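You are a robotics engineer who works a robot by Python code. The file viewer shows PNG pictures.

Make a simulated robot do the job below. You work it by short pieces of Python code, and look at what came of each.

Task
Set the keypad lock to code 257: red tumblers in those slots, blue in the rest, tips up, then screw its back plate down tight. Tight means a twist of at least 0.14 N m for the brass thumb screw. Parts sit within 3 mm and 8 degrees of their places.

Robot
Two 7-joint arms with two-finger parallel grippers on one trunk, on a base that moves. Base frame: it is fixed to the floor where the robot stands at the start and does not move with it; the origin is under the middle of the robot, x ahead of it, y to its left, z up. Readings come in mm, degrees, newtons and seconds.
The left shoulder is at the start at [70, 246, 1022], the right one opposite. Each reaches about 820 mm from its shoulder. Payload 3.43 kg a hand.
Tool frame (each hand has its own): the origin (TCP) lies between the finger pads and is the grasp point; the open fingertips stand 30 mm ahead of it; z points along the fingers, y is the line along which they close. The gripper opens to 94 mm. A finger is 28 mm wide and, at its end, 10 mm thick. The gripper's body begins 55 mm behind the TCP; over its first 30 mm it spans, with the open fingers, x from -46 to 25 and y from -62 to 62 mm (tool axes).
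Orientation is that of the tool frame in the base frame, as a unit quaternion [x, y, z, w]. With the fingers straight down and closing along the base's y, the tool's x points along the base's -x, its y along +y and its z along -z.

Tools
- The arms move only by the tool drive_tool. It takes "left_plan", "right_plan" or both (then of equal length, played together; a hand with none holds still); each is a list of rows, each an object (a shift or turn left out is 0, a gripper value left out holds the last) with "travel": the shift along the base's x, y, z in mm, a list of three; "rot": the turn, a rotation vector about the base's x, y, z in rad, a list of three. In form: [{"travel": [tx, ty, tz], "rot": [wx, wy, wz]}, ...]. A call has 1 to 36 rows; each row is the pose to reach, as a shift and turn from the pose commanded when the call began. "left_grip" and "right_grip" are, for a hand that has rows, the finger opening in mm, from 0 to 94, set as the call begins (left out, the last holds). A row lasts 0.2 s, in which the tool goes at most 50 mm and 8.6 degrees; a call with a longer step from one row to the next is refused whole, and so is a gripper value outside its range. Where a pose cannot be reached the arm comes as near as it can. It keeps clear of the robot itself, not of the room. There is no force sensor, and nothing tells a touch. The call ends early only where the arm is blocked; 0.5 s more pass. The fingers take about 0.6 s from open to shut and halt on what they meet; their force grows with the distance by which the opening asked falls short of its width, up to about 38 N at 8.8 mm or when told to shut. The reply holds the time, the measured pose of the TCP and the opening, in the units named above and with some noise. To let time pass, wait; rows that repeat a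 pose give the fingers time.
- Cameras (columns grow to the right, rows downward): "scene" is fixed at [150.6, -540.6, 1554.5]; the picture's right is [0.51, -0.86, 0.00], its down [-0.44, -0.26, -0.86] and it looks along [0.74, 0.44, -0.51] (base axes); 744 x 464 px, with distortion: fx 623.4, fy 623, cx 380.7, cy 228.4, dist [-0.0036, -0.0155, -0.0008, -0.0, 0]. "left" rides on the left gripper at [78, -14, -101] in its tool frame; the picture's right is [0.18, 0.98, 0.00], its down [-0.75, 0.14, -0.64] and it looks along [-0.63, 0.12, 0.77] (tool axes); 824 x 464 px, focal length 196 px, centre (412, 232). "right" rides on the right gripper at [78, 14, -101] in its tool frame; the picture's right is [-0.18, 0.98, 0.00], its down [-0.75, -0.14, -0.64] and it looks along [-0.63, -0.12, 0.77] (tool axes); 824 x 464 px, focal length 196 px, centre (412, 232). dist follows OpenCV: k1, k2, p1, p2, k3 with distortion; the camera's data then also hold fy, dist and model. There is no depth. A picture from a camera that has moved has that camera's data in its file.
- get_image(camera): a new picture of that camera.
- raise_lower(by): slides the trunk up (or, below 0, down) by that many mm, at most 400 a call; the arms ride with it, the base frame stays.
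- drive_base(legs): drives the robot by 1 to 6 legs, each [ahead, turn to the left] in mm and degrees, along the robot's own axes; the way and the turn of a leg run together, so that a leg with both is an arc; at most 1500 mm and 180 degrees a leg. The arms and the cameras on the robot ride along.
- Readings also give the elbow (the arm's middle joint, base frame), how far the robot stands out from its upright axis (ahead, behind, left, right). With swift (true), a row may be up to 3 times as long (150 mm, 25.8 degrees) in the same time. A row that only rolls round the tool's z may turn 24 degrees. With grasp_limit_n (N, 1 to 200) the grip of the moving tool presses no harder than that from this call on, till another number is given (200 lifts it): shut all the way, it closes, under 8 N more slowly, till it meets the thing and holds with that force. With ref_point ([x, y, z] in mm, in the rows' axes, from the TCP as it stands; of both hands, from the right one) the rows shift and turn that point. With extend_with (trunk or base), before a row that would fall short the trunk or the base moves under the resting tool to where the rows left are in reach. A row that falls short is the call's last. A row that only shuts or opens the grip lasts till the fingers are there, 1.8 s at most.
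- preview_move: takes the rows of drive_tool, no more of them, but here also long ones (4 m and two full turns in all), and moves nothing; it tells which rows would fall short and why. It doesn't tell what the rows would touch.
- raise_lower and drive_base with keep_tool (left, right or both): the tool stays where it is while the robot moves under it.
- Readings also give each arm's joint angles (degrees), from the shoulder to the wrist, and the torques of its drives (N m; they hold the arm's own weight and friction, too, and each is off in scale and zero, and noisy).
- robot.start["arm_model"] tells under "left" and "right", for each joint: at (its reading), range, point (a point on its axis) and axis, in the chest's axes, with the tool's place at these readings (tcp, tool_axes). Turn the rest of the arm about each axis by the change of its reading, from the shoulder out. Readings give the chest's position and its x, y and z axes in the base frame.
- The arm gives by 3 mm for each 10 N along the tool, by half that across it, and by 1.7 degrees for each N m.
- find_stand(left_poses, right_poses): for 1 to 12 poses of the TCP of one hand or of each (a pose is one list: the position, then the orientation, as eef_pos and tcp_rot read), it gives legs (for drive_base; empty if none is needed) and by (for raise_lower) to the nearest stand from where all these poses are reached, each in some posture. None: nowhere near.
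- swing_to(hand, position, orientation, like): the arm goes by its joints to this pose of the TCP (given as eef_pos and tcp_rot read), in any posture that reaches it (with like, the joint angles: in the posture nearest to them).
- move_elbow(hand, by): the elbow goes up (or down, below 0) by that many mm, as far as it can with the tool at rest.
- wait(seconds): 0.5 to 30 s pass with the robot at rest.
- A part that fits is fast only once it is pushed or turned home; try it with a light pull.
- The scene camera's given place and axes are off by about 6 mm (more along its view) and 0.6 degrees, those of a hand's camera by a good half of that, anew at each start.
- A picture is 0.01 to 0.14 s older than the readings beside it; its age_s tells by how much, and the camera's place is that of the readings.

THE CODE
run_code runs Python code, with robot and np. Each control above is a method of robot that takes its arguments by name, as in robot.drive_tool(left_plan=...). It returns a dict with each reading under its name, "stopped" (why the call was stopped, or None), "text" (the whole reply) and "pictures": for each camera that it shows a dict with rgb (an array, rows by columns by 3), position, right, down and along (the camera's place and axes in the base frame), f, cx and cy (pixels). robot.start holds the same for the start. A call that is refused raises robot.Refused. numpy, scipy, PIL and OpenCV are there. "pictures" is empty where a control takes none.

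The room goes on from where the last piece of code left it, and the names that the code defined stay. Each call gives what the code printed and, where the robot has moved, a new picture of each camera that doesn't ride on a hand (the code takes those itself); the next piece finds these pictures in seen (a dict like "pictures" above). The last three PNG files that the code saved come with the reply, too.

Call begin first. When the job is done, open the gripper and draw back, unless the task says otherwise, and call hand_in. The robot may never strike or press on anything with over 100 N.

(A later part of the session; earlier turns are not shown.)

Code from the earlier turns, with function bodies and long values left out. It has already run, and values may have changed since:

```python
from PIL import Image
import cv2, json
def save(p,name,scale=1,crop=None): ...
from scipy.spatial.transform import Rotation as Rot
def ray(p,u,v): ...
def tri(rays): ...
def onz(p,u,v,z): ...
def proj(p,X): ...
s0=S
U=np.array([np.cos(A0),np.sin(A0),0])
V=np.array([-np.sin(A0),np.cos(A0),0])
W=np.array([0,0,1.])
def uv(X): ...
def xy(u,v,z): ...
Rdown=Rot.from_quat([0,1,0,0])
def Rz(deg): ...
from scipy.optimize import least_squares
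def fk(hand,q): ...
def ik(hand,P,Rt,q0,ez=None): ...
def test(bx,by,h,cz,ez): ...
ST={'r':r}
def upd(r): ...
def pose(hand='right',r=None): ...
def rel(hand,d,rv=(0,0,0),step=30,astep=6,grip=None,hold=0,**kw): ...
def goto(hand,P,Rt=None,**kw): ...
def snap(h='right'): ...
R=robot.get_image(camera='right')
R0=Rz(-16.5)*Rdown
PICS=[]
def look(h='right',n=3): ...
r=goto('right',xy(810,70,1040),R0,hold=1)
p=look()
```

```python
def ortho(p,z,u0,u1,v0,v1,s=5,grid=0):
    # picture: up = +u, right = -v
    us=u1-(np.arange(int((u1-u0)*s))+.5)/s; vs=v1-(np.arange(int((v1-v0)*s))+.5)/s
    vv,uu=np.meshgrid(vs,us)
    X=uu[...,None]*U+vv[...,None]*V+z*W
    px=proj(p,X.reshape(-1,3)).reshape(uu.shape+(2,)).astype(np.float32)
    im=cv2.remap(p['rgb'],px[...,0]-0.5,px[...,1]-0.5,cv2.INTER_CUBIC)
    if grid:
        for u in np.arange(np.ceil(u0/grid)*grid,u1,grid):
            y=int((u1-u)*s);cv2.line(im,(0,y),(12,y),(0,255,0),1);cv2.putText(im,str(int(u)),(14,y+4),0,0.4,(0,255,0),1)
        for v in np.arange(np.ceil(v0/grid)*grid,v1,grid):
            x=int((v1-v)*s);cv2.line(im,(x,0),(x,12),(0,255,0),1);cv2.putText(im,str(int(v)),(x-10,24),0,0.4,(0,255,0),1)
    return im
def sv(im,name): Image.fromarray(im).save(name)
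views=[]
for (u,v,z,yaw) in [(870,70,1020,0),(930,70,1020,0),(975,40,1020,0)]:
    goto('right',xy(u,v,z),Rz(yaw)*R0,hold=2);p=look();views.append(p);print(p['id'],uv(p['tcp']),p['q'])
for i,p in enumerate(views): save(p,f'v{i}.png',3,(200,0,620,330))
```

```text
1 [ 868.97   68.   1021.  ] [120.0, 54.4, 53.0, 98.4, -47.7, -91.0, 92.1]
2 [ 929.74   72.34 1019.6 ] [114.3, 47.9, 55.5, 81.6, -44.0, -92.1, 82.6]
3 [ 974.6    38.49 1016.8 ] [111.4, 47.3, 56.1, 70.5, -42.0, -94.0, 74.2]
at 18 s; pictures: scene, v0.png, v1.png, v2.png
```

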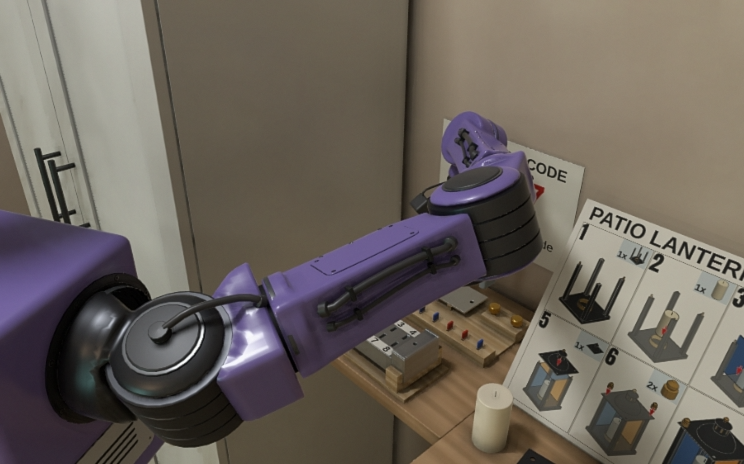

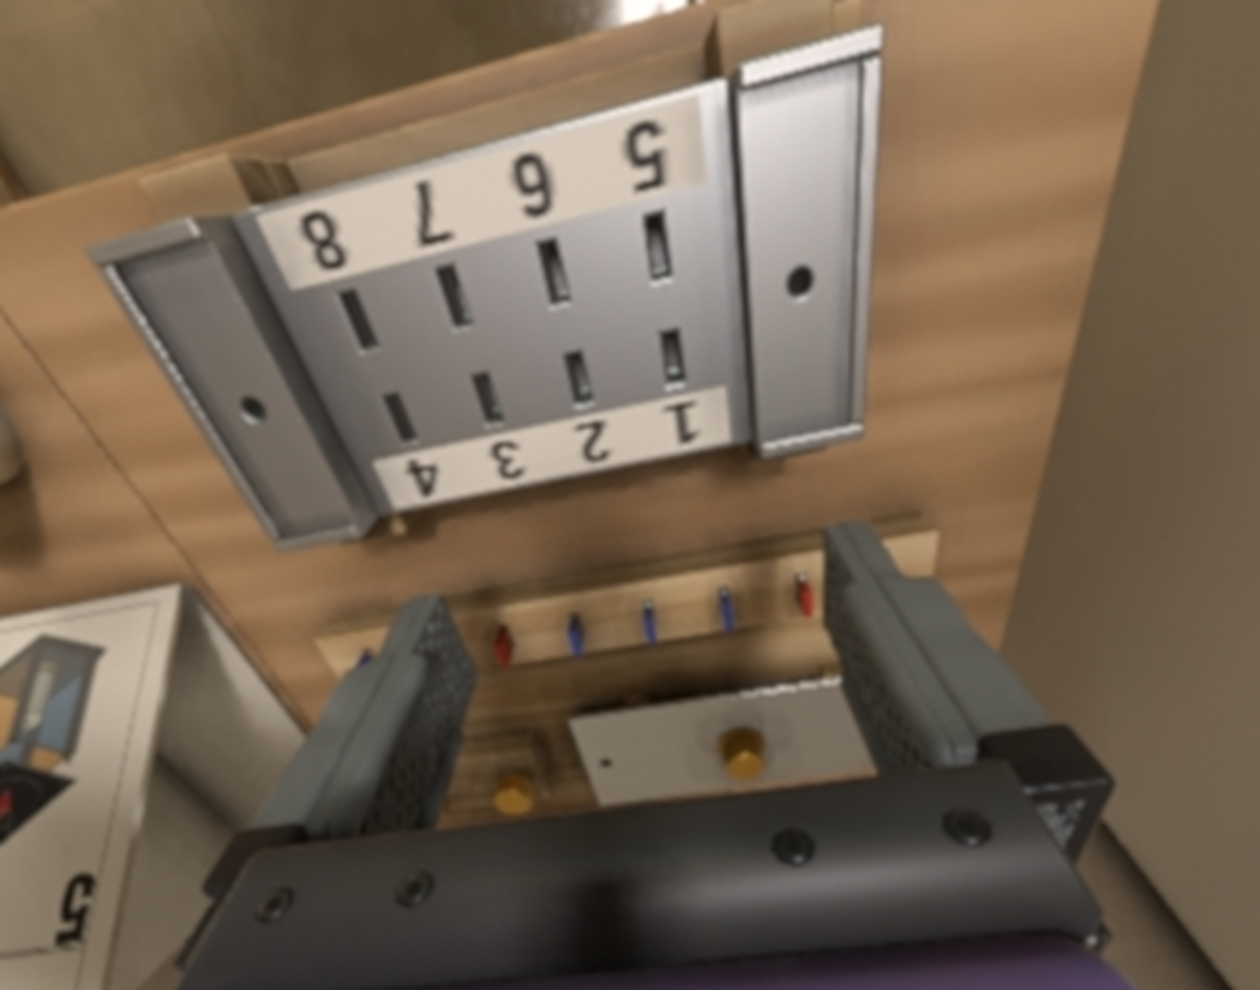

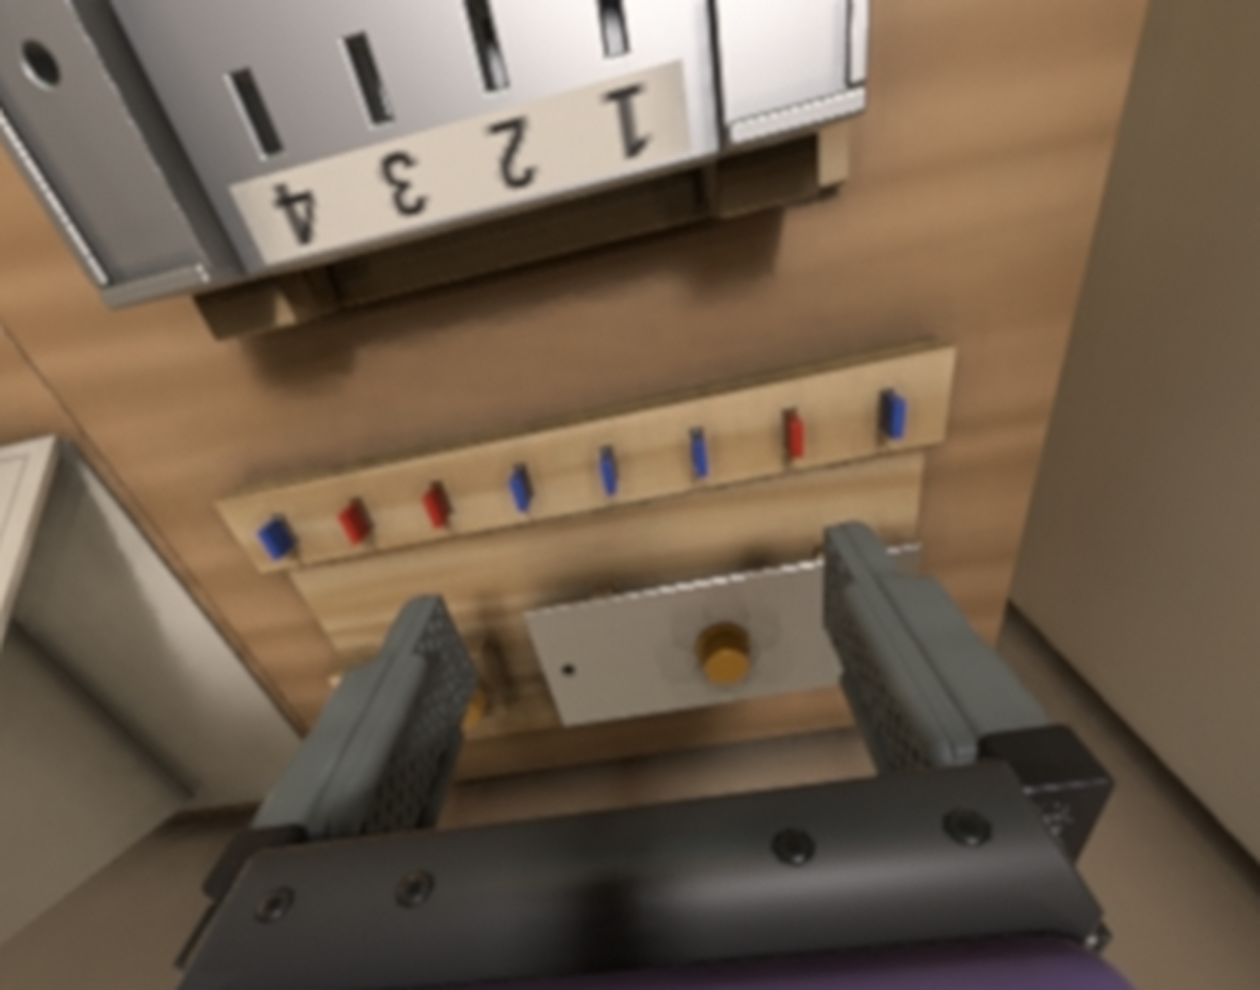

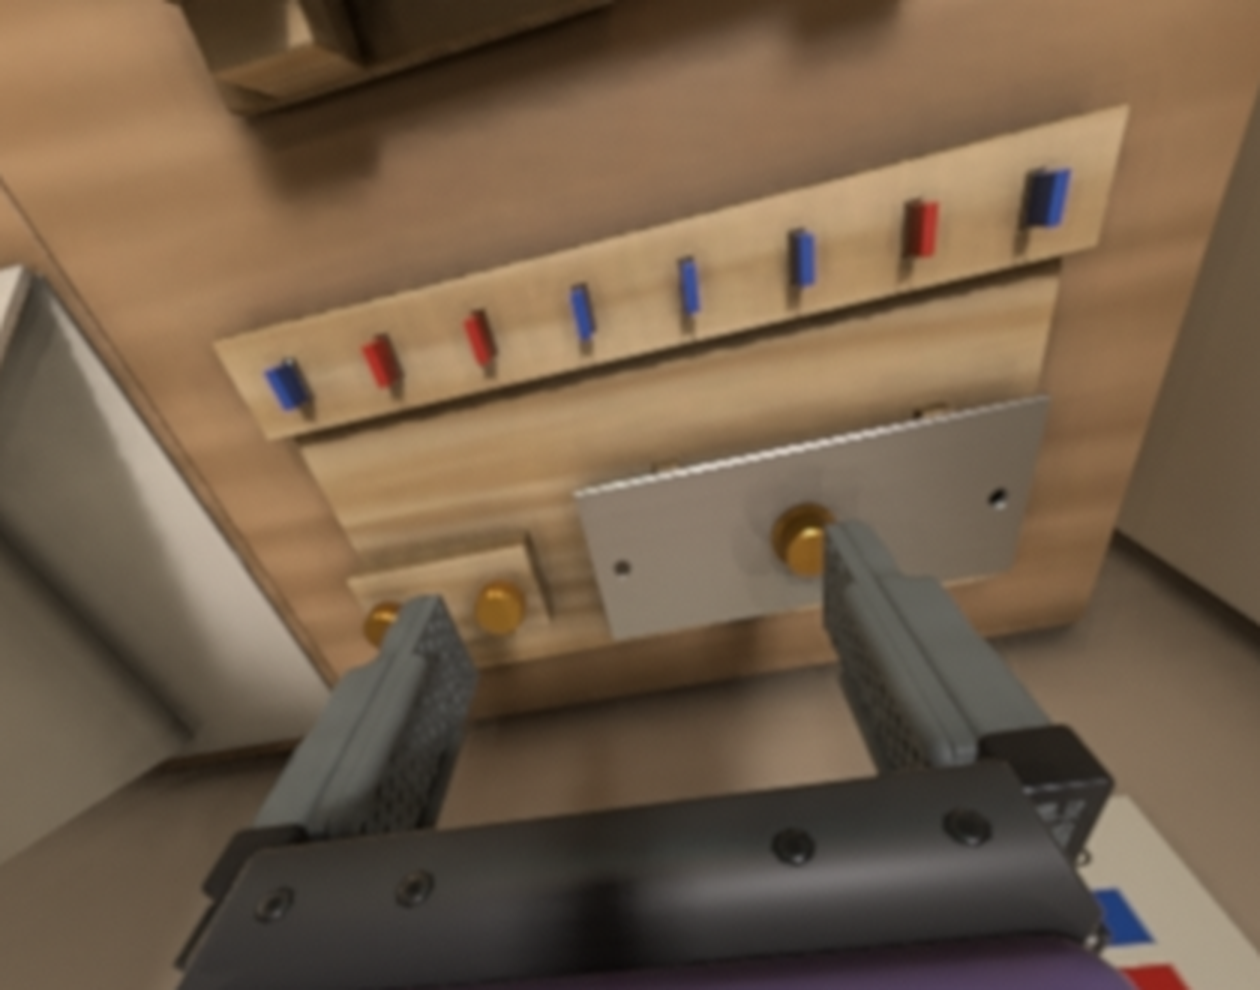

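```python
def r3(i,x,y): return ray(PICS[i],200+x/3,y/3)
def r0_(x,y): return ray(PICS[0],270+x/4,80+y/4)
F={'holeR':[r3(1,253,408),r3(2,41,63),r0_(223,454)],
'holeL':[r3(1,799,281),r0_(756,353)],
'lab4':[r3(1,374,460),r3(2,229,185)],
'lab1':[r3(1,724,388),r3(2,681,60),r0_(688,423)],
'lab8':[r3(1,291,291),r0_(266,346)],
'lab5':[r3(1,706,181),r0_(668,262)],
'rimBR':[r3(1,280,548),r3(2,108,306)],
'rimBL':[r3(1,863,434),r3(2,864,106)],
'pholeR':[r3(1,605,762),r3(2,568,669),r3(3,622,568)],
'knob':[r3(1,744,762),r3(2,726,666),r3(3,808,550)],
'rackFR':[r3(1,316,638),r3(2,217,502),r3(3,215,343)],
'rackFL':[r3(1,939,530),r3(2,955,347),r3(3,1129,104)],
'rackBL':[r3(1,934,578),r3(2,943,441),r3(3,1095,245)],
'plateFR':[r3(1,569,718),r3(2,525,612),r3(3,575,494)],
'plateBR':[r3(2,563,725),r3(3,612,638)],
'screw1':[r3(1,513,797),r3(3,497,611)],
't4top':[r3(1,651,630),r3(2,609,478),r3(3,690,289)],
't2top':[r3(1,806,601),r3(2,796,439),r3(3,929,229)],
'boardBL':[r3(1,180,587),r3(2,55,437),r3(3,22,267)],
'boardback':[r3(2,192,812),r3(3,188,755)],
'wallcorner':[r3(1,1100,822),r3(2,1010,603),r3(3,1117,532)],
}
for k,v in F.items():
    X,e=tri(v);print(k,uv(X),np.array(e))
sv(ortho(PICS[1],950,750,870,-40,180,5,10),'o1.png')
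sv(ortho(PICS[3],925,860,1080,-130,230,3.5,20),'o2.png')
```

```text
holeR [812.81 -18.36 962.31] [1.42 1.   0.51]
holeL [812.75 116.82 957.13] [0.34 0.34]
lab4 [833.19   0.8  953.4 ] [0.83 0.83]
lab1 [832.73  99.29 949.41] [1.45 0.53 0.98]
lab8 [793.18  -3.74 946.32] [0.95 0.95]
lab5 [791.59  98.83 945.75] [0.5 0.5]
rimBR [847.89 -30.74 966.57] [0.61 0.61]
rimBL [846.23 130.23 967.24] [0.28 0.28]
pholeR [996.61  29.84 921.61] [1.17 1.2  0.57]
knob [996.77  95.5  933.38] [0.34 0.61 0.33]
rackFR [903.82 -72.02 920.48] [1.06 1.06 0.01]
rackFL [901.   172.86 921.83] [0.07 0.13 0.19]
rackBL [930.92 179.88 908.61] [1.37 2.17 1.24]
plateFR [967.55  19.28 918.8 ] [1.44 1.22 0.54]
plateBR [1029.12   19.17  918.41] [0.03 0.03]
screw1 [997.46 -15.88 936.88] [0.21 0.21]
t4top [915.75  65.6  934.68] [0.6 0.8 0.2]
t2top [914.72 124.12 933.76] [0.88 0.22 0.79]
boardBL [ 876.45 -121.31  909.58] [1.38 1.45 0.19]
boardback [1065.26 -209.44  907.87] [1.26 1.26]
wallcorner [ 954.64  166.6  1002.36] [26.21 14.53 25.19]
at 18 s; pictures: o1.png, o2.png
```

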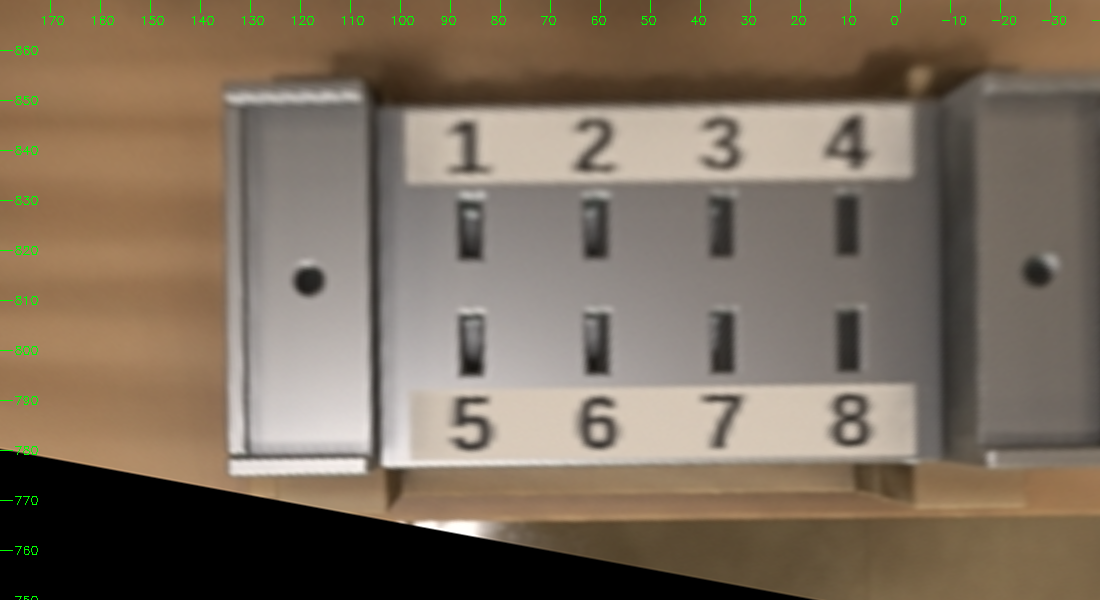

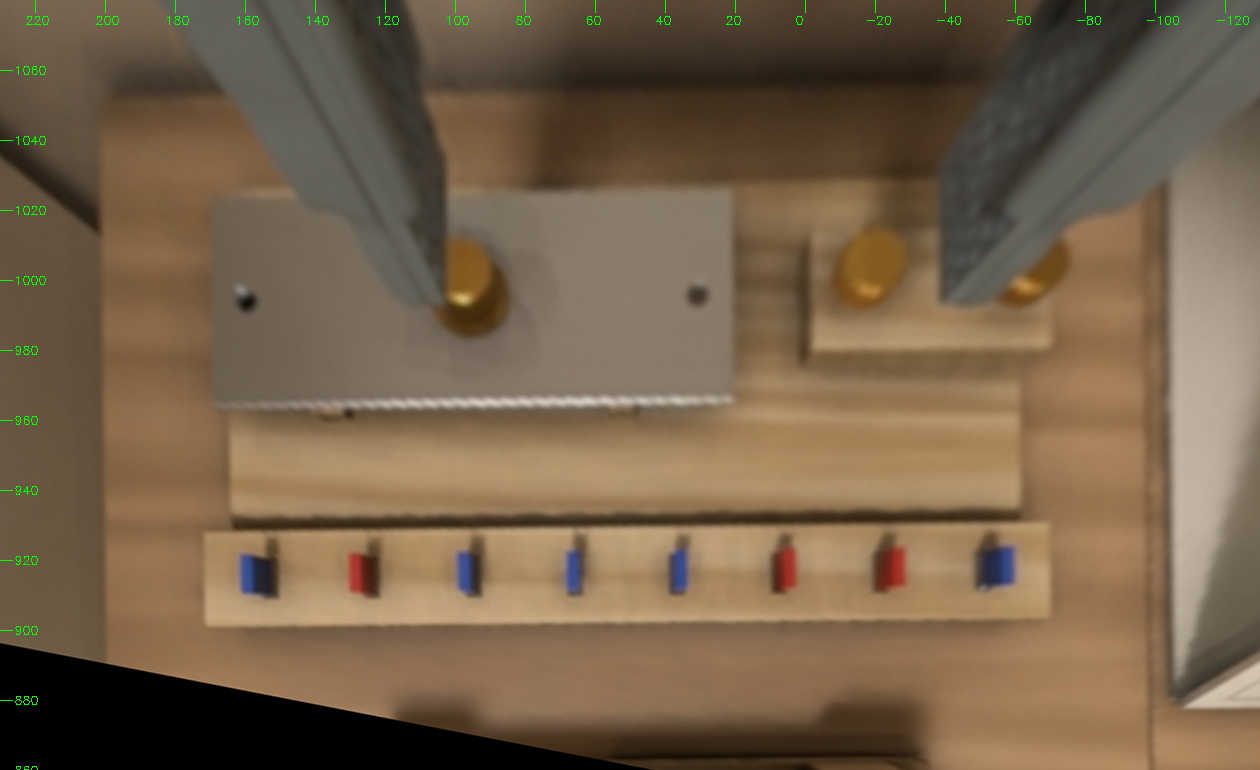

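```python
def perr(P,Rt,hand='right'):
    p,Rm=pose(hand);return uv(np.array(P)-p),np.degrees(uv((Rt*Rm.inv()).as_rotvec()))
goto('right',xy(900,50,1030),R0)
cal=[]
for (u,v,z,yaw) in [(845,50,1015,0),(850,95,1015,0),(850,5,1015,0),(812,50,1015,0),(835,70,1015,45),(812,80,1015,90),(850,50,1060,20),(835,30,1015,-40),(815,20,1015,-70),(840,50,1015,0)]:
    goto('right',xy(u,v,z),Rz(yaw)*R0,hold=1);e1=perr(xy(u,v,z),Rz(yaw)*R0)
    goto('right',xy(u,v,z),Rz(yaw)*R0,hold=2);e2=perr(xy(u,v,z),Rz(yaw)*R0)
    p=look();cal.append(p['id']);print(p['id'],*e1,*e2,p['q'],uv(np.array(ST['r']['right_elbow'])).round(0))
ims=[ortho(PICS[i],948,765,860,-40,140,2.5) for i in cal]
sv(np.vstack([np.hstack(ims[0:3]),np.hstack(ims[3:6]),np.hstack(ims[6:9])]),'o1.png')
```

```text
4 [-0.36  0.88  0.8 ] [ 0.07 -0.45 -0.06] [ 0.16 -0.53 -0.1 ] [-0.03  0.23 -0.06] [123.3, 59.7, 50.5, 106.0, -50.0, -91.1, 94.6] [ 693. -241. 1279.]
5 [-0.44  0.36 -1.7 ] [-0.19 -0.26  0.05] [ 0.08 -0.    0.4 ] [0.21 0.15 0.05] [120.0, 50.5, 52.8, 100.1, -47.4, -88.8, 95.8] [ 709. -197. 1288.]
6 [ 0.98 -0.77  0.2 ] [0.21 0.15 0.05] [ 0.08 -0.21  0.5 ] [-0.31 -0.28 -0.17] [125.5, 68.2, 49.4, 108.1, -51.1, -95.2, 91.6] [ 676. -278. 1260.]
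7 [-1.51  2.49 -0.8 ] [0.1  0.13 0.05] [ 0.31 -1.87 -0.4 ] [0.23 0.03 0.05] [125.4, 62.0, 50.2, 113.2, -50.9, -92.1, 100.2] [ 690. -251. 1274.]
8 [-0.64  0.4   0.1 ] [-0.04 -0.16 -0.21] [ 1.51 -0.53  1.  ] [-0.04 -0.16 -0.21] [117.2, 58.7, 58.1, 106.5, -50.7, -93.7, 54.2] [ 702. -230. 1269.]
9 [-1.36  0.31 -1.7 ] [-0.05 -0.25  0.17] [0.57 0.47 0.9 ] [0.02 0.41 0.17] [112.9, 59.9, 64.3, 110.9, -52.4, -96.8, 15.9] [ 703. -234. 1256.]
10 [ 1.26 -0.74  2.2 ] [-0.18  0.18  0.06] [-0.11 -0.   -2.3 ] [ 0.29 -0.15  0.06] [125.3, 59.8, 55.2, 103.7, -43.3, -100.1, 77.0] [ 689. -238. 1284.]
11 [-0.66  2.01  0.9 ] [0.   0.   0.06] [-1.03  0.44 -0.8 ] [-0.11  0.02 -0.04] [130.7, 62.4, 43.2, 109.9, -49.7, -89.8, 133.4] [ 681. -259. 1282.]
12 [ 1.18 -1.11 -0.1 ] [-0.1   0.31  0.01] [1.28 1.01 0.8 ] [ 0.2  -0.1  -0.06] [137.7, 63.7, 36.2, 115.1, -50.2, -88.3, 164.4] [ 670. -270. 1288.]
13 [-2.15 -1.51  0.2 ] [ 0.26 -0.19 -0.29] [ 1.13 -0.95 -0.7 ] [-0.15  0.21  0.18] [124.7, 59.7, 49.4, 107.3, -49.9, -90.5, 95.4] [ 694. -243. 1281.]
at 45 s; pictures: scene, o1.png
```

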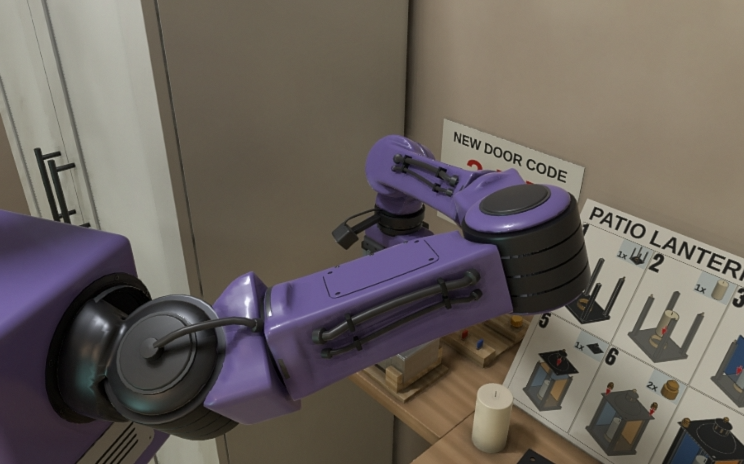

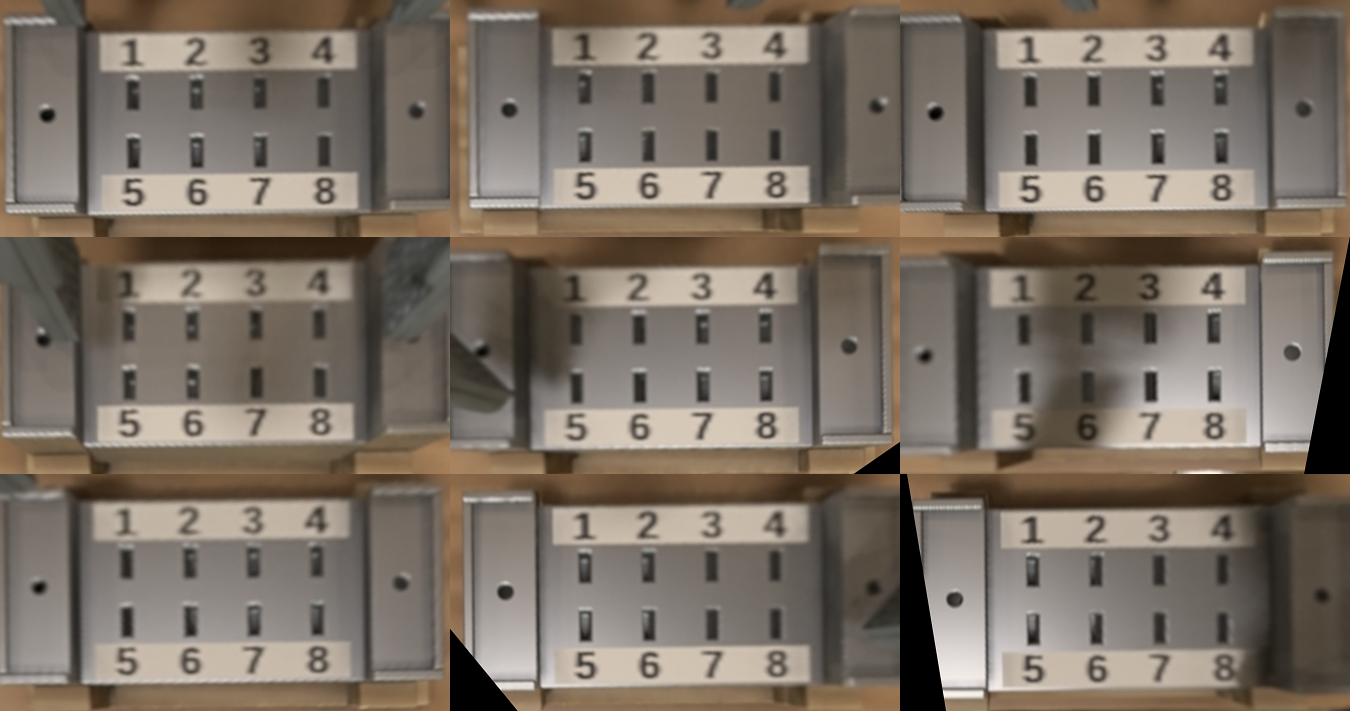

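```python
def gray(im): return cv2.cvtColor(im,cv2.COLOR_RGB2GRAY).astype(np.float32)
def subpix(res):
    _,mx,_,(x,y)=cv2.minMaxLoc(res)
    if 0<x<res.shape[1]-1 and 0<y<res.shape[0]-1:
        dx=(res[y,x-1]-res[y,x+1])/(2*(res[y,x-1]-2*res[y,x]+res[y,x+1]));dy=(res[y-1,x]-res[y+1,x])/(2*(res[y-1,x]-2*res[y,x]+res[y+1,x]))
        return x+dx,y+dy,mx
    return x,y,0
def patch(p,c,hu,hv,s=5): return gray(ortho(p,c[2],c[0]-hu,c[0]+hu,c[1]-hv,c[1]+hv,s))
def hp(a,sg=12): 
    a=np.log(a+5);return a-cv2.GaussianBlur(a,(0,0),sg)
def match(tp,p,c,hu,hv,m=6,s=5):
    im=hp(patch(p,c,hu+m,hv+m,s))
    x,y,sc=subpix(cv2.matchTemplate(im,tp,cv2.TM_CCOEFF_NORMED))
    c2=np.array([c[0]-(y/s-m),c[1]-(x/s-m),c[2]])
    return proj(p,xy(*c2)),sc,c2
def templ(p,c,hu,hv,s=5):
    a=hp(patch(p,c,hu+4,hv+4,s));return a[4*s:-4*s,4*s:-4*s].copy()
ref=PICS[4]
FE={}
for i in range(4):
    FE['d%d'%(i+1)]=np.array([839.5+.3*i,87-25.4*i,948]);FE['d%d'%(i+5)]=np.array([783+.3*i,87-25.4*i,948])
TP={k:templ(ref,c,7,9) for k,c in FE.items()}
obs=[]
for i in [0,1]+cal:
    out=[]
    for k,c in FE.items():
        px,sc,c2=match(TP[k],PICS[i],c,7,9)
        out.append(round(sc,2))
        if sc>0.8: obs.append((i,k,px))
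    print(i,out)
def toolpose(p):
    # tool pose from the picture's own camera data
    C=np.array([p['right'],p['down'],p['along']]).T
    return C
# nominal mount
Ms=[(PICS[i]['R'].inv()*Rot.from_matrix(toolpose(PICS[i]))) for i in cal]
MN=Rot.concatenate(Ms).mean(); print(MN.as_matrix().T)
ts=np.array([(Rot.from_matrix(toolpose(PICS[i]))*MN.inv()).inv().apply(PICS[i]['position']-PICS[i]['tcp']) for i in cal]);print(ts)
```

```text
0 [0.97, 0.97, 0.93, 0.97, 0.93, 0.96, 0.91, 0.96]
1 [0.98, 0.98, 0.97, 0.99, 0.95, 0.99, 0.97, 0.99]
4 [1.0, 1.0, 1.0, 1.0, 1.0, 1.0, 1.0, 1.0]
5 [0.97, 0.99, 0.99, 0.99, 0.97, 0.98, 0.97, 0.98]
6 [0.99, 0.99, 0.99, 0.99, 0.97, 0.99, 0.98, 0.99]
7 [0.92, 0.98, 0.93, 0.98, 0.91, 0.98, 0.95, 0.98]
8 [0.97, 0.98, 0.98, 0.99, 0.98, 0.99, 0.99, 0.99]
9 [0.98, 0.91, 0.98, 0.97, 0.95, 0.97, 0.95, 0.97]
10 [0.97, 0.98, 0.95, 0.99, 0.94, 0.98, 0.97, 0.98]
11 [0.99, 0.99, 0.98, 0.99, 0.96, 0.99, 0.96, 0.98]
12 [0.97, 0.97, 0.95, 0.98, 0.94, 0.98, 0.96, 0.93]
13 [0.98, 0.99, 0.98, 0.99, 0.99, 0.99, 0.99, 0.99]
[[-0.18  0.98 -0.  ]
 [-0.75 -0.14 -0.64]
 [-0.63 -0.12  0.77]]
[[  78.97   13.28 -101.9 ]
 [  76.8    14.47 -100.8 ]
 [  77.87   13.86 -102.4 ]
 [  76.75   14.55 -101.08]
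 [  77.78   14.75 -101.64]
 [  77.76   14.31 -101.95]
 [  76.38   14.9  -102.08]
 [  78.57   14.46 -101.41]
 [  78.78   16.11 -101.23]
 [  77.33   13.01 -100.7 ]]
at 45 s; pictures: none, as the robot has not moved
```

```python
TN=np.array([78,14,-101.])
def pic_tool(p):
    Rt=Rot.from_matrix(toolpose(p))*MN.inv()
    return np.array(p['position'])-Rt.apply(TN),Rt
def show(r): print(r['clock'],uv(np.array(r['right_eef_pos'])),r['right_tcp_rot'],r['chest position'],r['right_joint angles'])
show(upd(robot.wait(seconds=0.5)))
for d in [(10,0,0),(0,1,0),(0,1,0),(0,-1,0)]:
    print('move',d)
    show(rel('right',xy(*d),hold=1))
    for i in range(2):
        p=robot.get_image(camera='right')['pictures']['right'];print('  pic',uv(pic_tool(p)[0]))
    for i in range(3): show(upd(robot.wait(seconds=0.5)))
    p=robot.get_image(camera='right')['pictures']['right'];print('  pic',uv(pic_tool(p)[0]))
```

```text
45.3 [ 839.15   50.72 1015.7 ] [0.145, 0.989, 0.001, 0.001] [282.0, 0.4, 1201.1] [124.7, 59.8, 49.4, 107.3, -49.8, -90.6, 95.4]
move (10, 0, 0)
46.0 [ 848.05   49.91 1015.8 ] [0.145, 0.989, 0.001, 0.001] [282.2, -0.2, 1202.2] [122.3, 59.7, 51.7, 105.2, -50.0, -91.5, 94.5]
  pic [ 849.36   49.89 1016.1 ]
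  pic [ 849.36   49.89 1016.1 ]
46.5 [ 848.23   49.65 1015.7 ] [0.145, 0.989, 0.001, 0.001] [282.0, -0.1, 1202.2] [122.3, 59.8, 51.7, 105.2, -50.0, -91.5, 94.5]
47.0 [ 848.1    49.72 1015.8 ] [0.145, 0.989, 0.001, 0.001] [281.9, -0.1, 1202.2] [122.3, 59.8, 51.7, 105.2, -50.0, -91.5, 94.5]
47.5 [ 848.1    49.72 1015.8 ] [0.145, 0.989, 0.001, 0.001] [281.9, -0.1, 1202.2] [122.3, 59.8, 51.7, 105.2, -50.0, -91.5, 94.5]
  pic [ 849.39   49.66 1016.16]
move (0, 1, 0)
48.1 [ 848.66   52.08 1015.8 ] [0.145, 0.989, 0.001, 0.001] [281.9, 0.0, 1202.2] [122.2, 59.5, 51.7, 105.0, -49.9, -91.4, 94.5]
  pic [ 848.89   52.1  1016.37]
  pic [ 848.89   52.1  1016.37]
48.6 [ 848.53   52.14 1015.8 ] [0.145, 0.989, 0.001, 0.001] [281.9, -0.1, 1202.2] [122.2, 59.5, 51.7, 105.0, -50.0, -91.4, 94.5]
49.1 [ 848.53   52.14 1015.8 ] [0.145, 0.989, 0.001, 0.001] [281.9, -0.1, 1202.2] [122.2, 59.5, 51.7, 105.0, -50.0, -91.4, 94.5]
49.6 [ 848.53   52.14 1015.8 ] [0.145, 0.989, 0.001, 0.001] [281.9, -0.1, 1202.2] [122.2, 59.5, 51.7, 105.0, -50.0, -91.4, 94.5]
  pic [ 848.91   52.12 1016.39]
move (0, 1, 0)
50.2 [ 848.84   52.86 1015.4 ] [0.145, 0.989, 0.001, 0.001] [281.9, -0.1, 1202.2] [122.1, 59.3, 51.7, 104.8, -49.9, -91.3, 94.4]
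  pic [ 849.77   52.81 1017.  ]
  pic [ 849.77   52.81 1017.  ]
50.7 [ 848.81   52.96 1015.3 ] [0.145, 0.989, 0.001, 0.001] [281.9, -0.1, 1202.2] [122.1, 59.3, 51.7, 104.8, -49.9, -91.3, 94.4]
51.2 [ 848.81   52.96 1015.4 ] [0.145, 0.989, 0.001, 0.001] [281.9, -0.1, 1202.2] [122.1, 59.3, 51.7, 104.8, -49.9, -91.3, 94.4]
51.7 [ 848.81   52.96 1015.4 ] [0.145, 0.989, 0.001, 0.001] [281.9, -0.1, 1202.2] [122.1, 59.3, 51.7, 104.8, -49.9, -91.3, 94.4]
  pic [ 849.76   52.92 1016.91]
move (0, -1, 0)
52.3 [ 848.48   52.34 1015.5 ] [0.145, 0.989, 0.001, 0.001] [281.9, -0.1, 1202.2] [122.2, 59.4, 51.7, 105.0, -50.0, -91.3, 94.5]
  pic [ 849.24   52.52 1016.55]
  pic [ 849.24   52.52 1016.55]
52.8 [ 848.5    52.24 1015.5 ] [0.145, 0.989, 0.001, 0.001] [281.9, -0.1, 1202.2] [122.2, 59.4, 51.7, 105.0, -50.0, -91.3, 94.5]
53.3 [ 848.5    52.24 1015.4 ] [0.145, 0.989, 0.001, 0.001] [281.9, -0.1, 1202.2] [122.2, 59.4, 51.7, 105.0, -50.0, -91.3, 94.5]
53.8 [ 848.5    52.24 1015.4 ] [0.145, 0.989, 0.001, 0.001] [281.9, -0.1, 1202.2] [122.2, 59.4, 51.7, 105.0, -50.0, -91.3, 94.5]
  pic [ 849.25   52.41 1016.54]
at 54 s; pictures: scene
```

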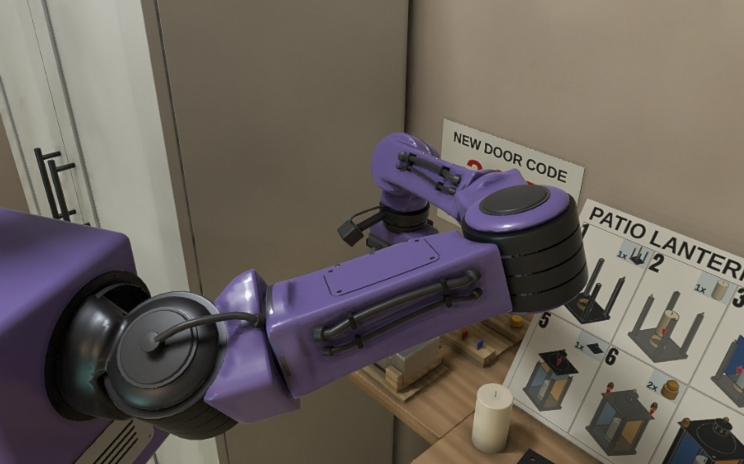

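```python
def camproj(Pt,Rt,mount,X):
    C=Rt*MN*Rot.from_rotvec(mount[3:6]); o=Pt+Rt.apply(TN+mount[:3])
    c=C.inv().apply(X-o);f=196.3+mount[6]
    x=c[...,:2]/c[...,2:3]
    return np.array([412,232])+f*x*(1+mount[7]*(x**2).sum(-1,keepdims=True))
keys=list(FE);ids=sorted({o[0] for o in obs})
def BA(sp=0.7,sr=0.15):
    base={}
    for i in ids:
        a,Ra=pic_tool(PICS[i]);b,Rb=PICS[i]['tcp'],PICS[i]['R']
        base[i]=((a+b)/2,Rot.concatenate([Ra,Rb]).mean())
    def unpack(x):
        mount=x[:8];z=x[8];P={k:xy(x[9+2*j],x[10+2*j],z) for j,k in enumerate(keys)}
        D=x[9+2*len(keys):].reshape(-1,6);return mount,P,D
    def f(x):
        mount,P,D=unpack(x);e=[]
        for j,i in enumerate(ids):
            o=[q for q in obs if q[0]==i]
            e.append(((camproj(base[i][0]+D[j,:3],Rot.from_rotvec(D[j,3:])*base[i][1],mount,np.array([P[q[1]] for q in o]))-np.array([q[2] for q in o]))/0.1).ravel())
        e+=[D[:,:3].ravel()/sp,np.degrees(D[:,3:]).ravel()/sr,mount[:3]/3,np.degrees(mount[3:6])/0.4,[mount[6]/1,mount[7]/0.01]]
        return np.concatenate(e)
    x0=np.r_[np.zeros(8),948,np.concatenate([FE[k][:2] for k in keys]),np.zeros(6*len(ids))]
    s=least_squares(f,x0,x_scale='jac');mount,P,D=unpack(s.x)
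    sd=np.sqrt(np.diag(np.linalg.inv(s.jac.T@s.jac)))
    print('rms px',np.sqrt(np.mean(s.fun[:2*len(obs)]**2))*0.1,'mount',mount[:3],np.degrees(mount[3:6]),mount[6],mount[7],'sd',sd[:3],np.degrees(sd[3:6]),sd[6:9])
    for k in keys:print(k,uv(P[k]))
    for j,i in enumerate(ids):
        t=base[i][0]+D[j,:3];Rt=Rot.from_rotvec(D[j,3:])*base[i][1];a,Ra=pic_tool(PICS[i])
        print(i,uv(t),'vs tcp',uv(t-PICS[i]['tcp']),np.degrees(uv((Rt*PICS[i]['R'].inv()).as_rotvec())),'vs pic',uv(t-a),np.degrees(uv((Rt*Ra.inv()).as_rotvec())))
    return mount,P
mount,LP=BA()
```

```text
rms px 0.029584291391888735 mount [1.59 1.22 0.11] [-0.   -0.13  0.32] 0.1500949601288121 0.0006749074491477214 sd [0.58 0.51 2.99] [0.1  0.21 0.24] [0.63 0.   3.25]
d1 [838.04  87.92 950.67]
d5 [782.68  88.21 950.67]
d2 [838.15  63.04 950.67]
d6 [782.83  63.31 950.67]
d3 [838.26  38.16 950.67]
d7 [782.98  38.44 950.67]
d4 [838.42  13.25 950.67]
d8 [783.15  13.58 950.67]
0 [ 810.85   72.36 1040.02] vs tcp [-0.58  0.23 -0.08] [ 0.09 -0.03  0.01] vs pic [ 0.46 -0.18  0.13] [0.11 0.03 0.06]
1 [ 869.01   68.75 1020.71] vs tcp [ 0.04  0.75 -0.29] [-0.02 -0.06  0.  ] vs pic [-1.11  0.35 -0.8 ] [ 0.12  0.1  -0.09]
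4 [ 845.2    50.06 1015.4 ] vs tcp [ 0.36 -0.47  0.3 ] [-0.05  0.01  0.02] vs pic [ 1.33  0.25 -0.59] [ 0.04 -0.01  0.02]
5 [ 850.03   95.83 1014.63] vs tcp [0.11 0.83 0.03] [0.   0.07 0.07] vs pic [-1.09  0.36  0.24] [-0.02  0.03  0.06]
6 [ 849.79    4.9  1015.3 ] vs tcp [-0.14 -0.31  0.8 ] [-0.14  0.02 -0.08] vs pic [-0.27 -0.17 -0.6 ] [0.11 0.01 0.03]
7 [ 812.53   51.31 1015.07] vs tcp [ 0.84 -0.56 -0.33] [-0.07 -0.03 -0.01] vs pic [-0.41 -1.11 -0.41] [-0.12 -0.03 -0.03]
8 [ 833.87   70.54 1014.91] vs tcp [0.37 0.02 0.91] [-0.03  0.03 -0.05] vs pic [ 0.75 -0.67  0.27] [-0.06 -0.01 -0.09]
9 [ 810.83   79.88 1015.2 ] vs tcp [-0.6   0.34  1.1 ] [ 0.12  0.02 -0.  ] vs pic [-0.28  0.1   0.15] [0.06 0.04 0.03]
10 [ 850.66   50.14 1062.18] vs tcp [ 0.56  0.14 -0.12] [0.01 0.02 0.03] vs pic [-0.66 -1.27 -1.19] [-0.08 -0.04 -0.06]
11 [ 835.34   30.25 1015.96] vs tcp [-0.69  0.69  0.16] [ 0.   -0.02 -0.03] vs pic [-0.55 -0.03 -0.26] [-0.01  0.01 -0.03]
12 [ 815.04   19.5  1014.6 ] vs tcp [1.32 0.51 0.4 ] [-0.01 -0.05 -0.02] vs pic [-0.4  -0.95  0.18] [ 0.04 -0.02  0.03]
13 [ 839.53   51.03 1015.54] vs tcp [ 0.66  0.08 -0.16] [ 0.02 -0.01  0.04] vs pic [-0.01  1.07  0.15] [-0.06 -0.03 -0.02]
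at 54 s; pictures: none, as the robot has not moved
```

```python
def tool_guess(p):
    a,Ra=pic_tool(p);return (a+p['tcp'])/2,Rot.concatenate([Ra,p['R']]).mean()
def mkcam(p,Pt,Rt):
    C=(Rt*MN*Rot.from_rotvec(mount[3:6])).as_matrix()
    q=dict(p);q.update(position=Pt+Rt.apply(TN+mount[:3]),right=C[:,0],down=C[:,1],along=C[:,2],f=196.3,P=Pt,Rt=Rt);return q
mount[6:]=0
MAP={}   # name -> (uvz, template, hu, hv)
def locate(p,names=None,thr=0.85,m=4,verbose=False,sr=0.08):
    P0,Rt0=tool_guess(p);P,Rt=P0,Rt0
    for it in range(2):
        q=mkcam(p,P,Rt);X=[];px=[];used=[]
        for k in (names or MAP):
            c,tp,hu,hv=MAP[k]
            a=proj(q,xy(*c))
            if not(10<a[0]<814 and 10<a[1]<300):continue
            pp,sc,c2=match(tp,q,c,hu,hv,m if it==0 else 2)
            if sc>thr:X.append(xy(*c));px.append(pp);used.append(k)
        if len(X)<2:
            print('no fix',used);return mkcam(p,P0,Rt0)
        X=np.array(X);px=np.array(px)
        def f(x): return np.r_[((camproj(P0+x[:3],Rot.from_rotvec(x[3:])*Rt0,mount,X)-px)/0.08).ravel(),x[:3]/0.8,np.degrees(x[3:])/sr]
        s=least_squares(f,np.zeros(6),loss='soft_l1',f_scale=2,x_scale='jac')
        P,Rt=P0+s.x[:3],Rot.from_rotvec(s.x[3:])*Rt0
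    q=mkcam(p,P,Rt);q['used']=used;q['rms']=np.sqrt(np.mean(s.fun[:-6]**2))*0.08
    if verbose:print('fix',len(used),'rms %.2f'%q['rms'],uv(P),np.degrees(uv((Rt*R0.inv()).as_rotvec())),'dev',uv(s.x[:3]))
    return q
# map of digits from the fit; templates from picture 4
for k in keys: MAP[k]=(uv(LP[k]),TP[k],7,9)
q4=locate(PICS[4],verbose=True)
for k in keys: MAP[k]=(uv(LP[k]),templ(q4,uv(LP[k]),7,9),7,9)
q=locate(look(),verbose=True);last=uv(q['P'])
for d in [(0,0.5,0),(0,0.5,0),(0,0.5,0),(0,-0.5,0),(0,-0.5,0),(0.5,0,0),(0.5,0,0),(-0.5,0,0),(-0.5,0,0),(0,0,-10),(0,0,10)]:
    rel('right',xy(*d),hold=1);q=locate(look(n=2));n=uv(q['P']);print(d,n-last,n,np.degrees(uv((q['Rt']*R0.inv()).as_rotvec())),round(q['rms'],2));last=n
```

```text
fix 8 rms 0.03 [ 845.32   50.02 1015.3 ] [-0.02 -0.2   0.08] dev [ 0.97 -0.15 -0.24]
fix 8 rms 0.02 [ 849.35   51.56 1015.89] [ 0.09 -0.17 -0.17] dev [ 0.48 -0.77 -0.08]
(0, 0.5, 0) [ 0.04  0.01 -0.81] [ 849.4    51.57 1015.08] [ 0.13 -0.16 -0.17] 0.03
(0, 0.5, 0) [0.66 0.49 0.27] [ 850.06   52.06 1015.35] [ 0.15 -0.16 -0.19] 0.03
(0, 0.5, 0) [-0.29  0.87  0.12] [ 849.77   52.93 1015.47] [ 0.13 -0.14 -0.16] 0.02
(0, -0.5, 0) [-0.16  0.16 -0.03] [ 849.61   53.09 1015.43] [ 0.14 -0.15 -0.16] 0.03
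(0, -0.5, 0) [ 0.19 -1.57  0.65] [ 849.8    51.52 1016.08] [ 0.12 -0.18 -0.17] 0.03
(0.5, 0, 0) [-0.01 -0.03 -0.56] [ 849.8    51.49 1015.52] [ 0.15 -0.15 -0.18] 0.03
(0.5, 0, 0) [ 1.17  0.03 -0.47] [ 850.96   51.52 1015.05] [ 0.14 -0.11 -0.18] 0.03
(-0.5, 0, 0) [-0.74  0.24  0.74] [ 850.22   51.77 1015.79] [ 0.14 -0.15 -0.16] 0.03
(-0.5, 0, 0) [-0.23 -0.1   0.06] [ 849.99   51.67 1015.85] [ 0.15 -0.15 -0.17] 0.03
(0, 0, -10) [-0.62 -0.66 -9.19] [ 849.37   51.   1006.66] [ 0.13 -0.17 -0.17] 0.03
(0, 0, 10) [-0.03 -0.07  9.32] [ 849.34   50.94 1015.98] [ 0.2  -0.13 -0.19] 0.02
at 60 s; pictures: scene
```

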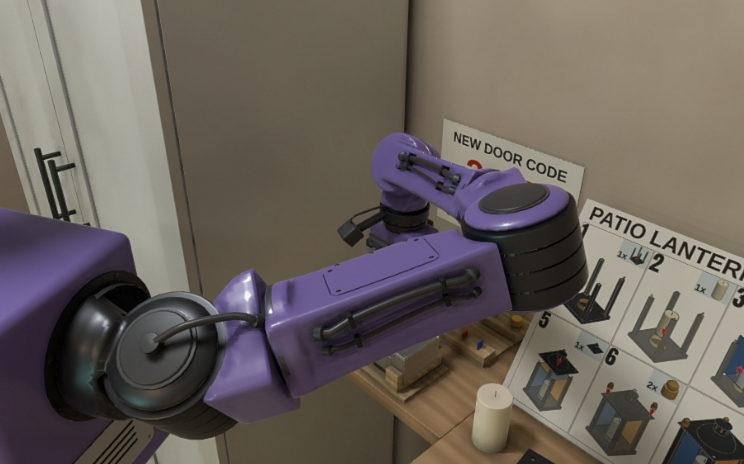

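```python
def leftpose(cam,az,pitch):
    d=xy(np.cos(np.radians(az))*np.cos(np.radians(pitch)),np.sin(np.radians(az))*np.cos(np.radians(pitch)),-np.sin(np.radians(pitch)))
    x=W-d*(d@W);x/=np.linalg.norm(x);y=np.cross(d,x)
    Rm=Rot.from_matrix(np.array([x,y,d]).T)
    return xy(*cam)-Rm.apply([78,-14,-101]),Rm
PL,RL=leftpose((615,150,1025),-25,12);print(uv(PL),RL.as_quat())
print(uv(pose('left')[0]),ST['r']['left_joint angles'])
Rb=Rz(11.9).as_matrix();cb=np.array([281.9,0,1202])
rng=np.random.default_rng(0)
for ez in [-250,-150,-50]:
  for q0 in [[60,40,30,90,0,0,0],[60,40,30,90,90,-60,0],[60,40,30,90,-90,60,0]]:
    q,e=ik('left',Rb.T@(PL-cb),Rb.T@RL.as_matrix(),np.array(q0,float),ez);print(ez,q.round(0),round(e,1),uv(Rb@fk('left',q)[2][3]+cb).round(0))
p,Rm=pose('left')
Rmid=Rz(-41.5)*Rz(180)*Rdown
print(np.degrees((Rmid*Rm.inv()).as_rotvec()),np.degrees((RL*Rmid.inv()).as_rotvec()))
```

```text
[683.92 102.41 927.71] [ 0.73 -0.28  0.59  0.22]
[ 380.26  481.32 1256.8 ] [170.2, 78.1, 56.1, 127.4, 18.0, -156.1, 121.3]
-250 [  28.   17.  100.  110.  164.  -41. -110.] 0.0 [310. 446. 953.]
-250 [  28.   17.  100.  110.  164.  -41. -110.] 0.0 [310. 446. 953.]
-250 [ 28.  17. 100. 110. -37.  41.  48.] 0.0 [309. 446. 952.]
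-150 [ 59.  15.  73. 110. 164. -56. -71.] 0.5 [ 404.  488. 1047.]
-150 [ 59.  15.  73. 110. 164. -56. -71.] 0.5 [ 404.  488. 1047.]
-150 [ 60.  15.  72. 110. -46.  57.  80.] 0.0 [ 408.  488. 1052.]
-50 [ 68.  12.  65. 109. 164. -60. -59.] 4.8 [ 429.  486. 1081.]
-50 [ 68.  12.  65. 109. 164. -60. -59.] 4.8 [ 429.  486. 1081.]
-50 [ 83.   3.  53. 110. -45.  70. 100.] 0.0 [ 471.  458. 1152.]
[  0.     0.   126.57] [-51.68 -58.42   0.  ]
at 60 s; pictures: none, as the robot has not moved
```

```python
Ppre=xy(520,200,930)
qp,e=ik('left',Rb.T@(Ppre-cb),Rb.T@RL.as_matrix(),np.array([40,30,80,125,-46,57,60.]),-200);print(qp,e)
qc=np.array(ST['r']['left_joint angles'])
for t in np.linspace(0,1,11):
    p,Rm,pts,_=fk('left',qc+(qp-qc)*t)
    w=lambda a:uv(Rb@a+cb).round(0)
    print(round(t,1),'tip',w(p+30*Rm[:,2]),'cam',w(p+Rm@[78,-14,-101]),'wrist',w(pts[5]),'elbow',w(pts[3]))
```

```text
[ -0.83  52.22 111.6  139.52 -54.1   29.19  57.97] 0.010452132923286173
0.0 tip [ 382.  482. 1226.] cam [ 320.  432. 1356.] wrist [ 382.  482. 1446.] elbow [ 109.  589. 1282.]
0.1 tip [ 399.  433. 1182.] cam [ 360.  412. 1329.] wrist [ 430.  483. 1394.] elbow [ 134.  598. 1283.]
0.2 tip [ 419.  382. 1143.] cam [ 397.  390. 1294.] wrist [ 466.  479. 1334.] elbow [ 162.  607. 1274.]
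0.3 tip [ 440.  328. 1107.] cam [ 428.  367. 1255.] wrist [ 490.  468. 1270.] elbow [ 189.  615. 1254.]
0.4 tip [ 462.  276. 1076.] cam [ 451.  342. 1214.] wrist [ 500.  450. 1205.] elbow [ 211.  620. 1224.]
0.5 tip [ 483.  228. 1051.] cam [ 465.  316. 1175.] wrist [ 497.  427. 1143.] elbow [ 225.  620. 1185.]
0.6 tip [ 505.  188. 1032.] cam [ 472.  292. 1139.] wrist [ 481.  399. 1089.] elbow [ 229.  614. 1141.]
0.7 tip [ 526.  162. 1015.] cam [ 473.  271. 1109.] wrist [ 457.  369. 1043.] elbow [ 219.  601. 1096.]
0.8 tip [545. 154. 995.] cam [ 471.  256. 1082.] wrist [ 425.  338. 1008.] elbow [ 197.  580. 1054.]
0.9 tip [555. 163. 966.] cam [ 464.  248. 1055.] wrist [389. 307. 984.] elbow [ 164.  553. 1022.]
1.0 tip [547. 188. 924.] cam [ 451.  248. 1027.] wrist [352. 278. 969.] elbow [ 121.  520. 1003.]
at 60 s; pictures: none, as the robot has not moved
```

```python
rel('left',[0,0,0],grip=10)
r=upd(robot.swing_to(hand='left',position=list(map(float,Ppre)),orientation=list(map(float,RL.as_quat())),like=list(map(float,qp))))
print(r['text'])
pl=look('left');save(pl,'l.png',1.5)
```

```text
clock: 66.2
left_eef_pos: [556.4, 43.2, 929.3]
left_tcp_rot: [0.726, -0.275, 0.589, 0.225]
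left_grip_width: 9.3
left_joint angles: [-0.1, 52.3, 111.2, 139.4, -54.1, 28.9, 58.7]
left_joint torques: [1.81, 2.53, 1.59, 6.53, -0.23, -0.5, 0.14]
left_elbow: [265.8, 465.3, 1003.2]
right_eef_pos: [828.6, -191.9, 1015.4]
right_tcp_rot: [0.145, 0.989, 0.001, 0.001]
right_grip_width: 93.9
right_joint angles: [122.6, 59.3, 51.3, 104.9, -49.7, -91.3, 94.4]
right_joint torques: [14.11, -3.69, 9.07, -1.18, 0.06, -0.05, -0.01]
right_elbow: [599.4, -425.9, 1274.5]
trunk travel left (down, up): [-782.0, 58.0]
robot x, y, heading: [282.4, -3.4, 11.9]
stands out: [553.0, 272.0, 530.0, 561.0]
chest position: [281.1, -0.7, 1202.1]
chest axes: [[0.978, 0.2087, -0.0001], [-0.2087, 0.978, 0.0001], [0.0001, -0.0001, 1.0]]
at 66 s; pictures: scene, l.png
```

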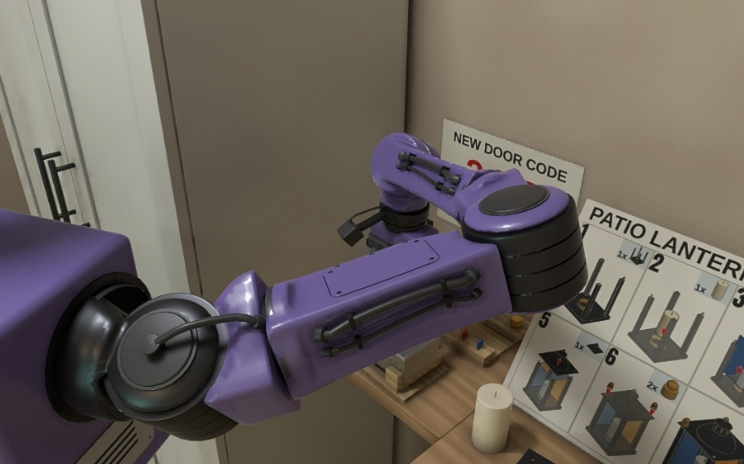

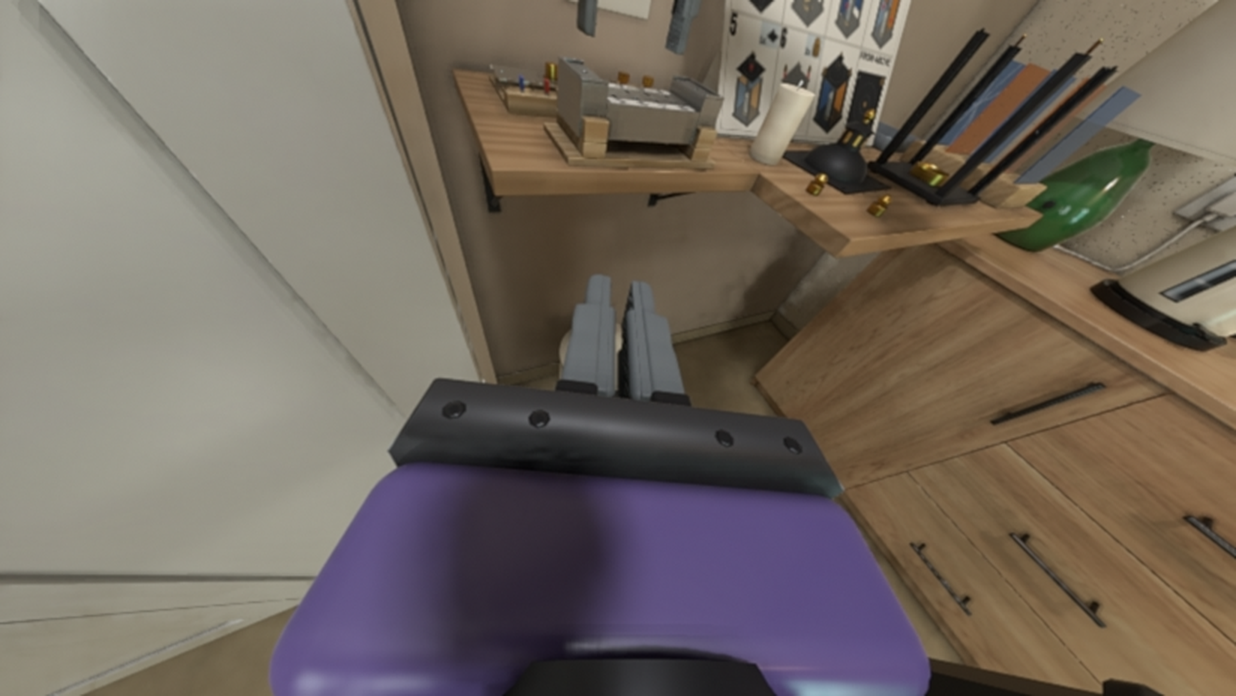

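```python
def tri2(rs):
    A=np.zeros((2,2));b=np.zeros(2)
    for o,d in rs:
        o=uv(o)[:2];d=uv(d)[:2];d=d/np.linalg.norm(d);M=np.eye(2)-np.outer(d,d);A+=M;b+=M@o
    return np.linalg.solve(A,b)
print('wardrobe corner',tri2([ray(pl,440/1.5,160/1.5),ray(s0,190,240)]),tri2([ray(pl,410/1.5,160/1.5),ray(s0,172,240)]))
print('shelf corner',uv(onz(pl,492/1.5,173/1.5,905)))
r=goto('left',xy(600,145,930),RL,step=20)
r=goto('left',PL,RL,step=15,hold=1)
print(uv(pose('left')[0]),r['left_joint angles'],uv(np.array(r['left_elbow'])))
r=rel('right',[0,0,0],grip=10,hold=2)
pl=look('left');save(pl,'l.png',3,(220,0,620,240))
q=locate(look(),verbose=True);save(q,'r.png',5,(320,100,540,300))
```

```text
wardrobe corner [609.88 253.78] [588.02 262.61]
shelf corner [734.12 221.73 905.  ]
[683.14 102.44 927.6 ] [23.7, 15.8, 103.4, 109.6, -35.3, 39.6, 42.8] [296.74 433.01 942.1 ]
fix 8 rms 0.03 [ 849.98   51.41 1015.52] [ 0.17 -0.13 -0.19] dev [ 0.56 -0.28 -0.37]
at 71 s; pictures: scene, l.png, r.png
```

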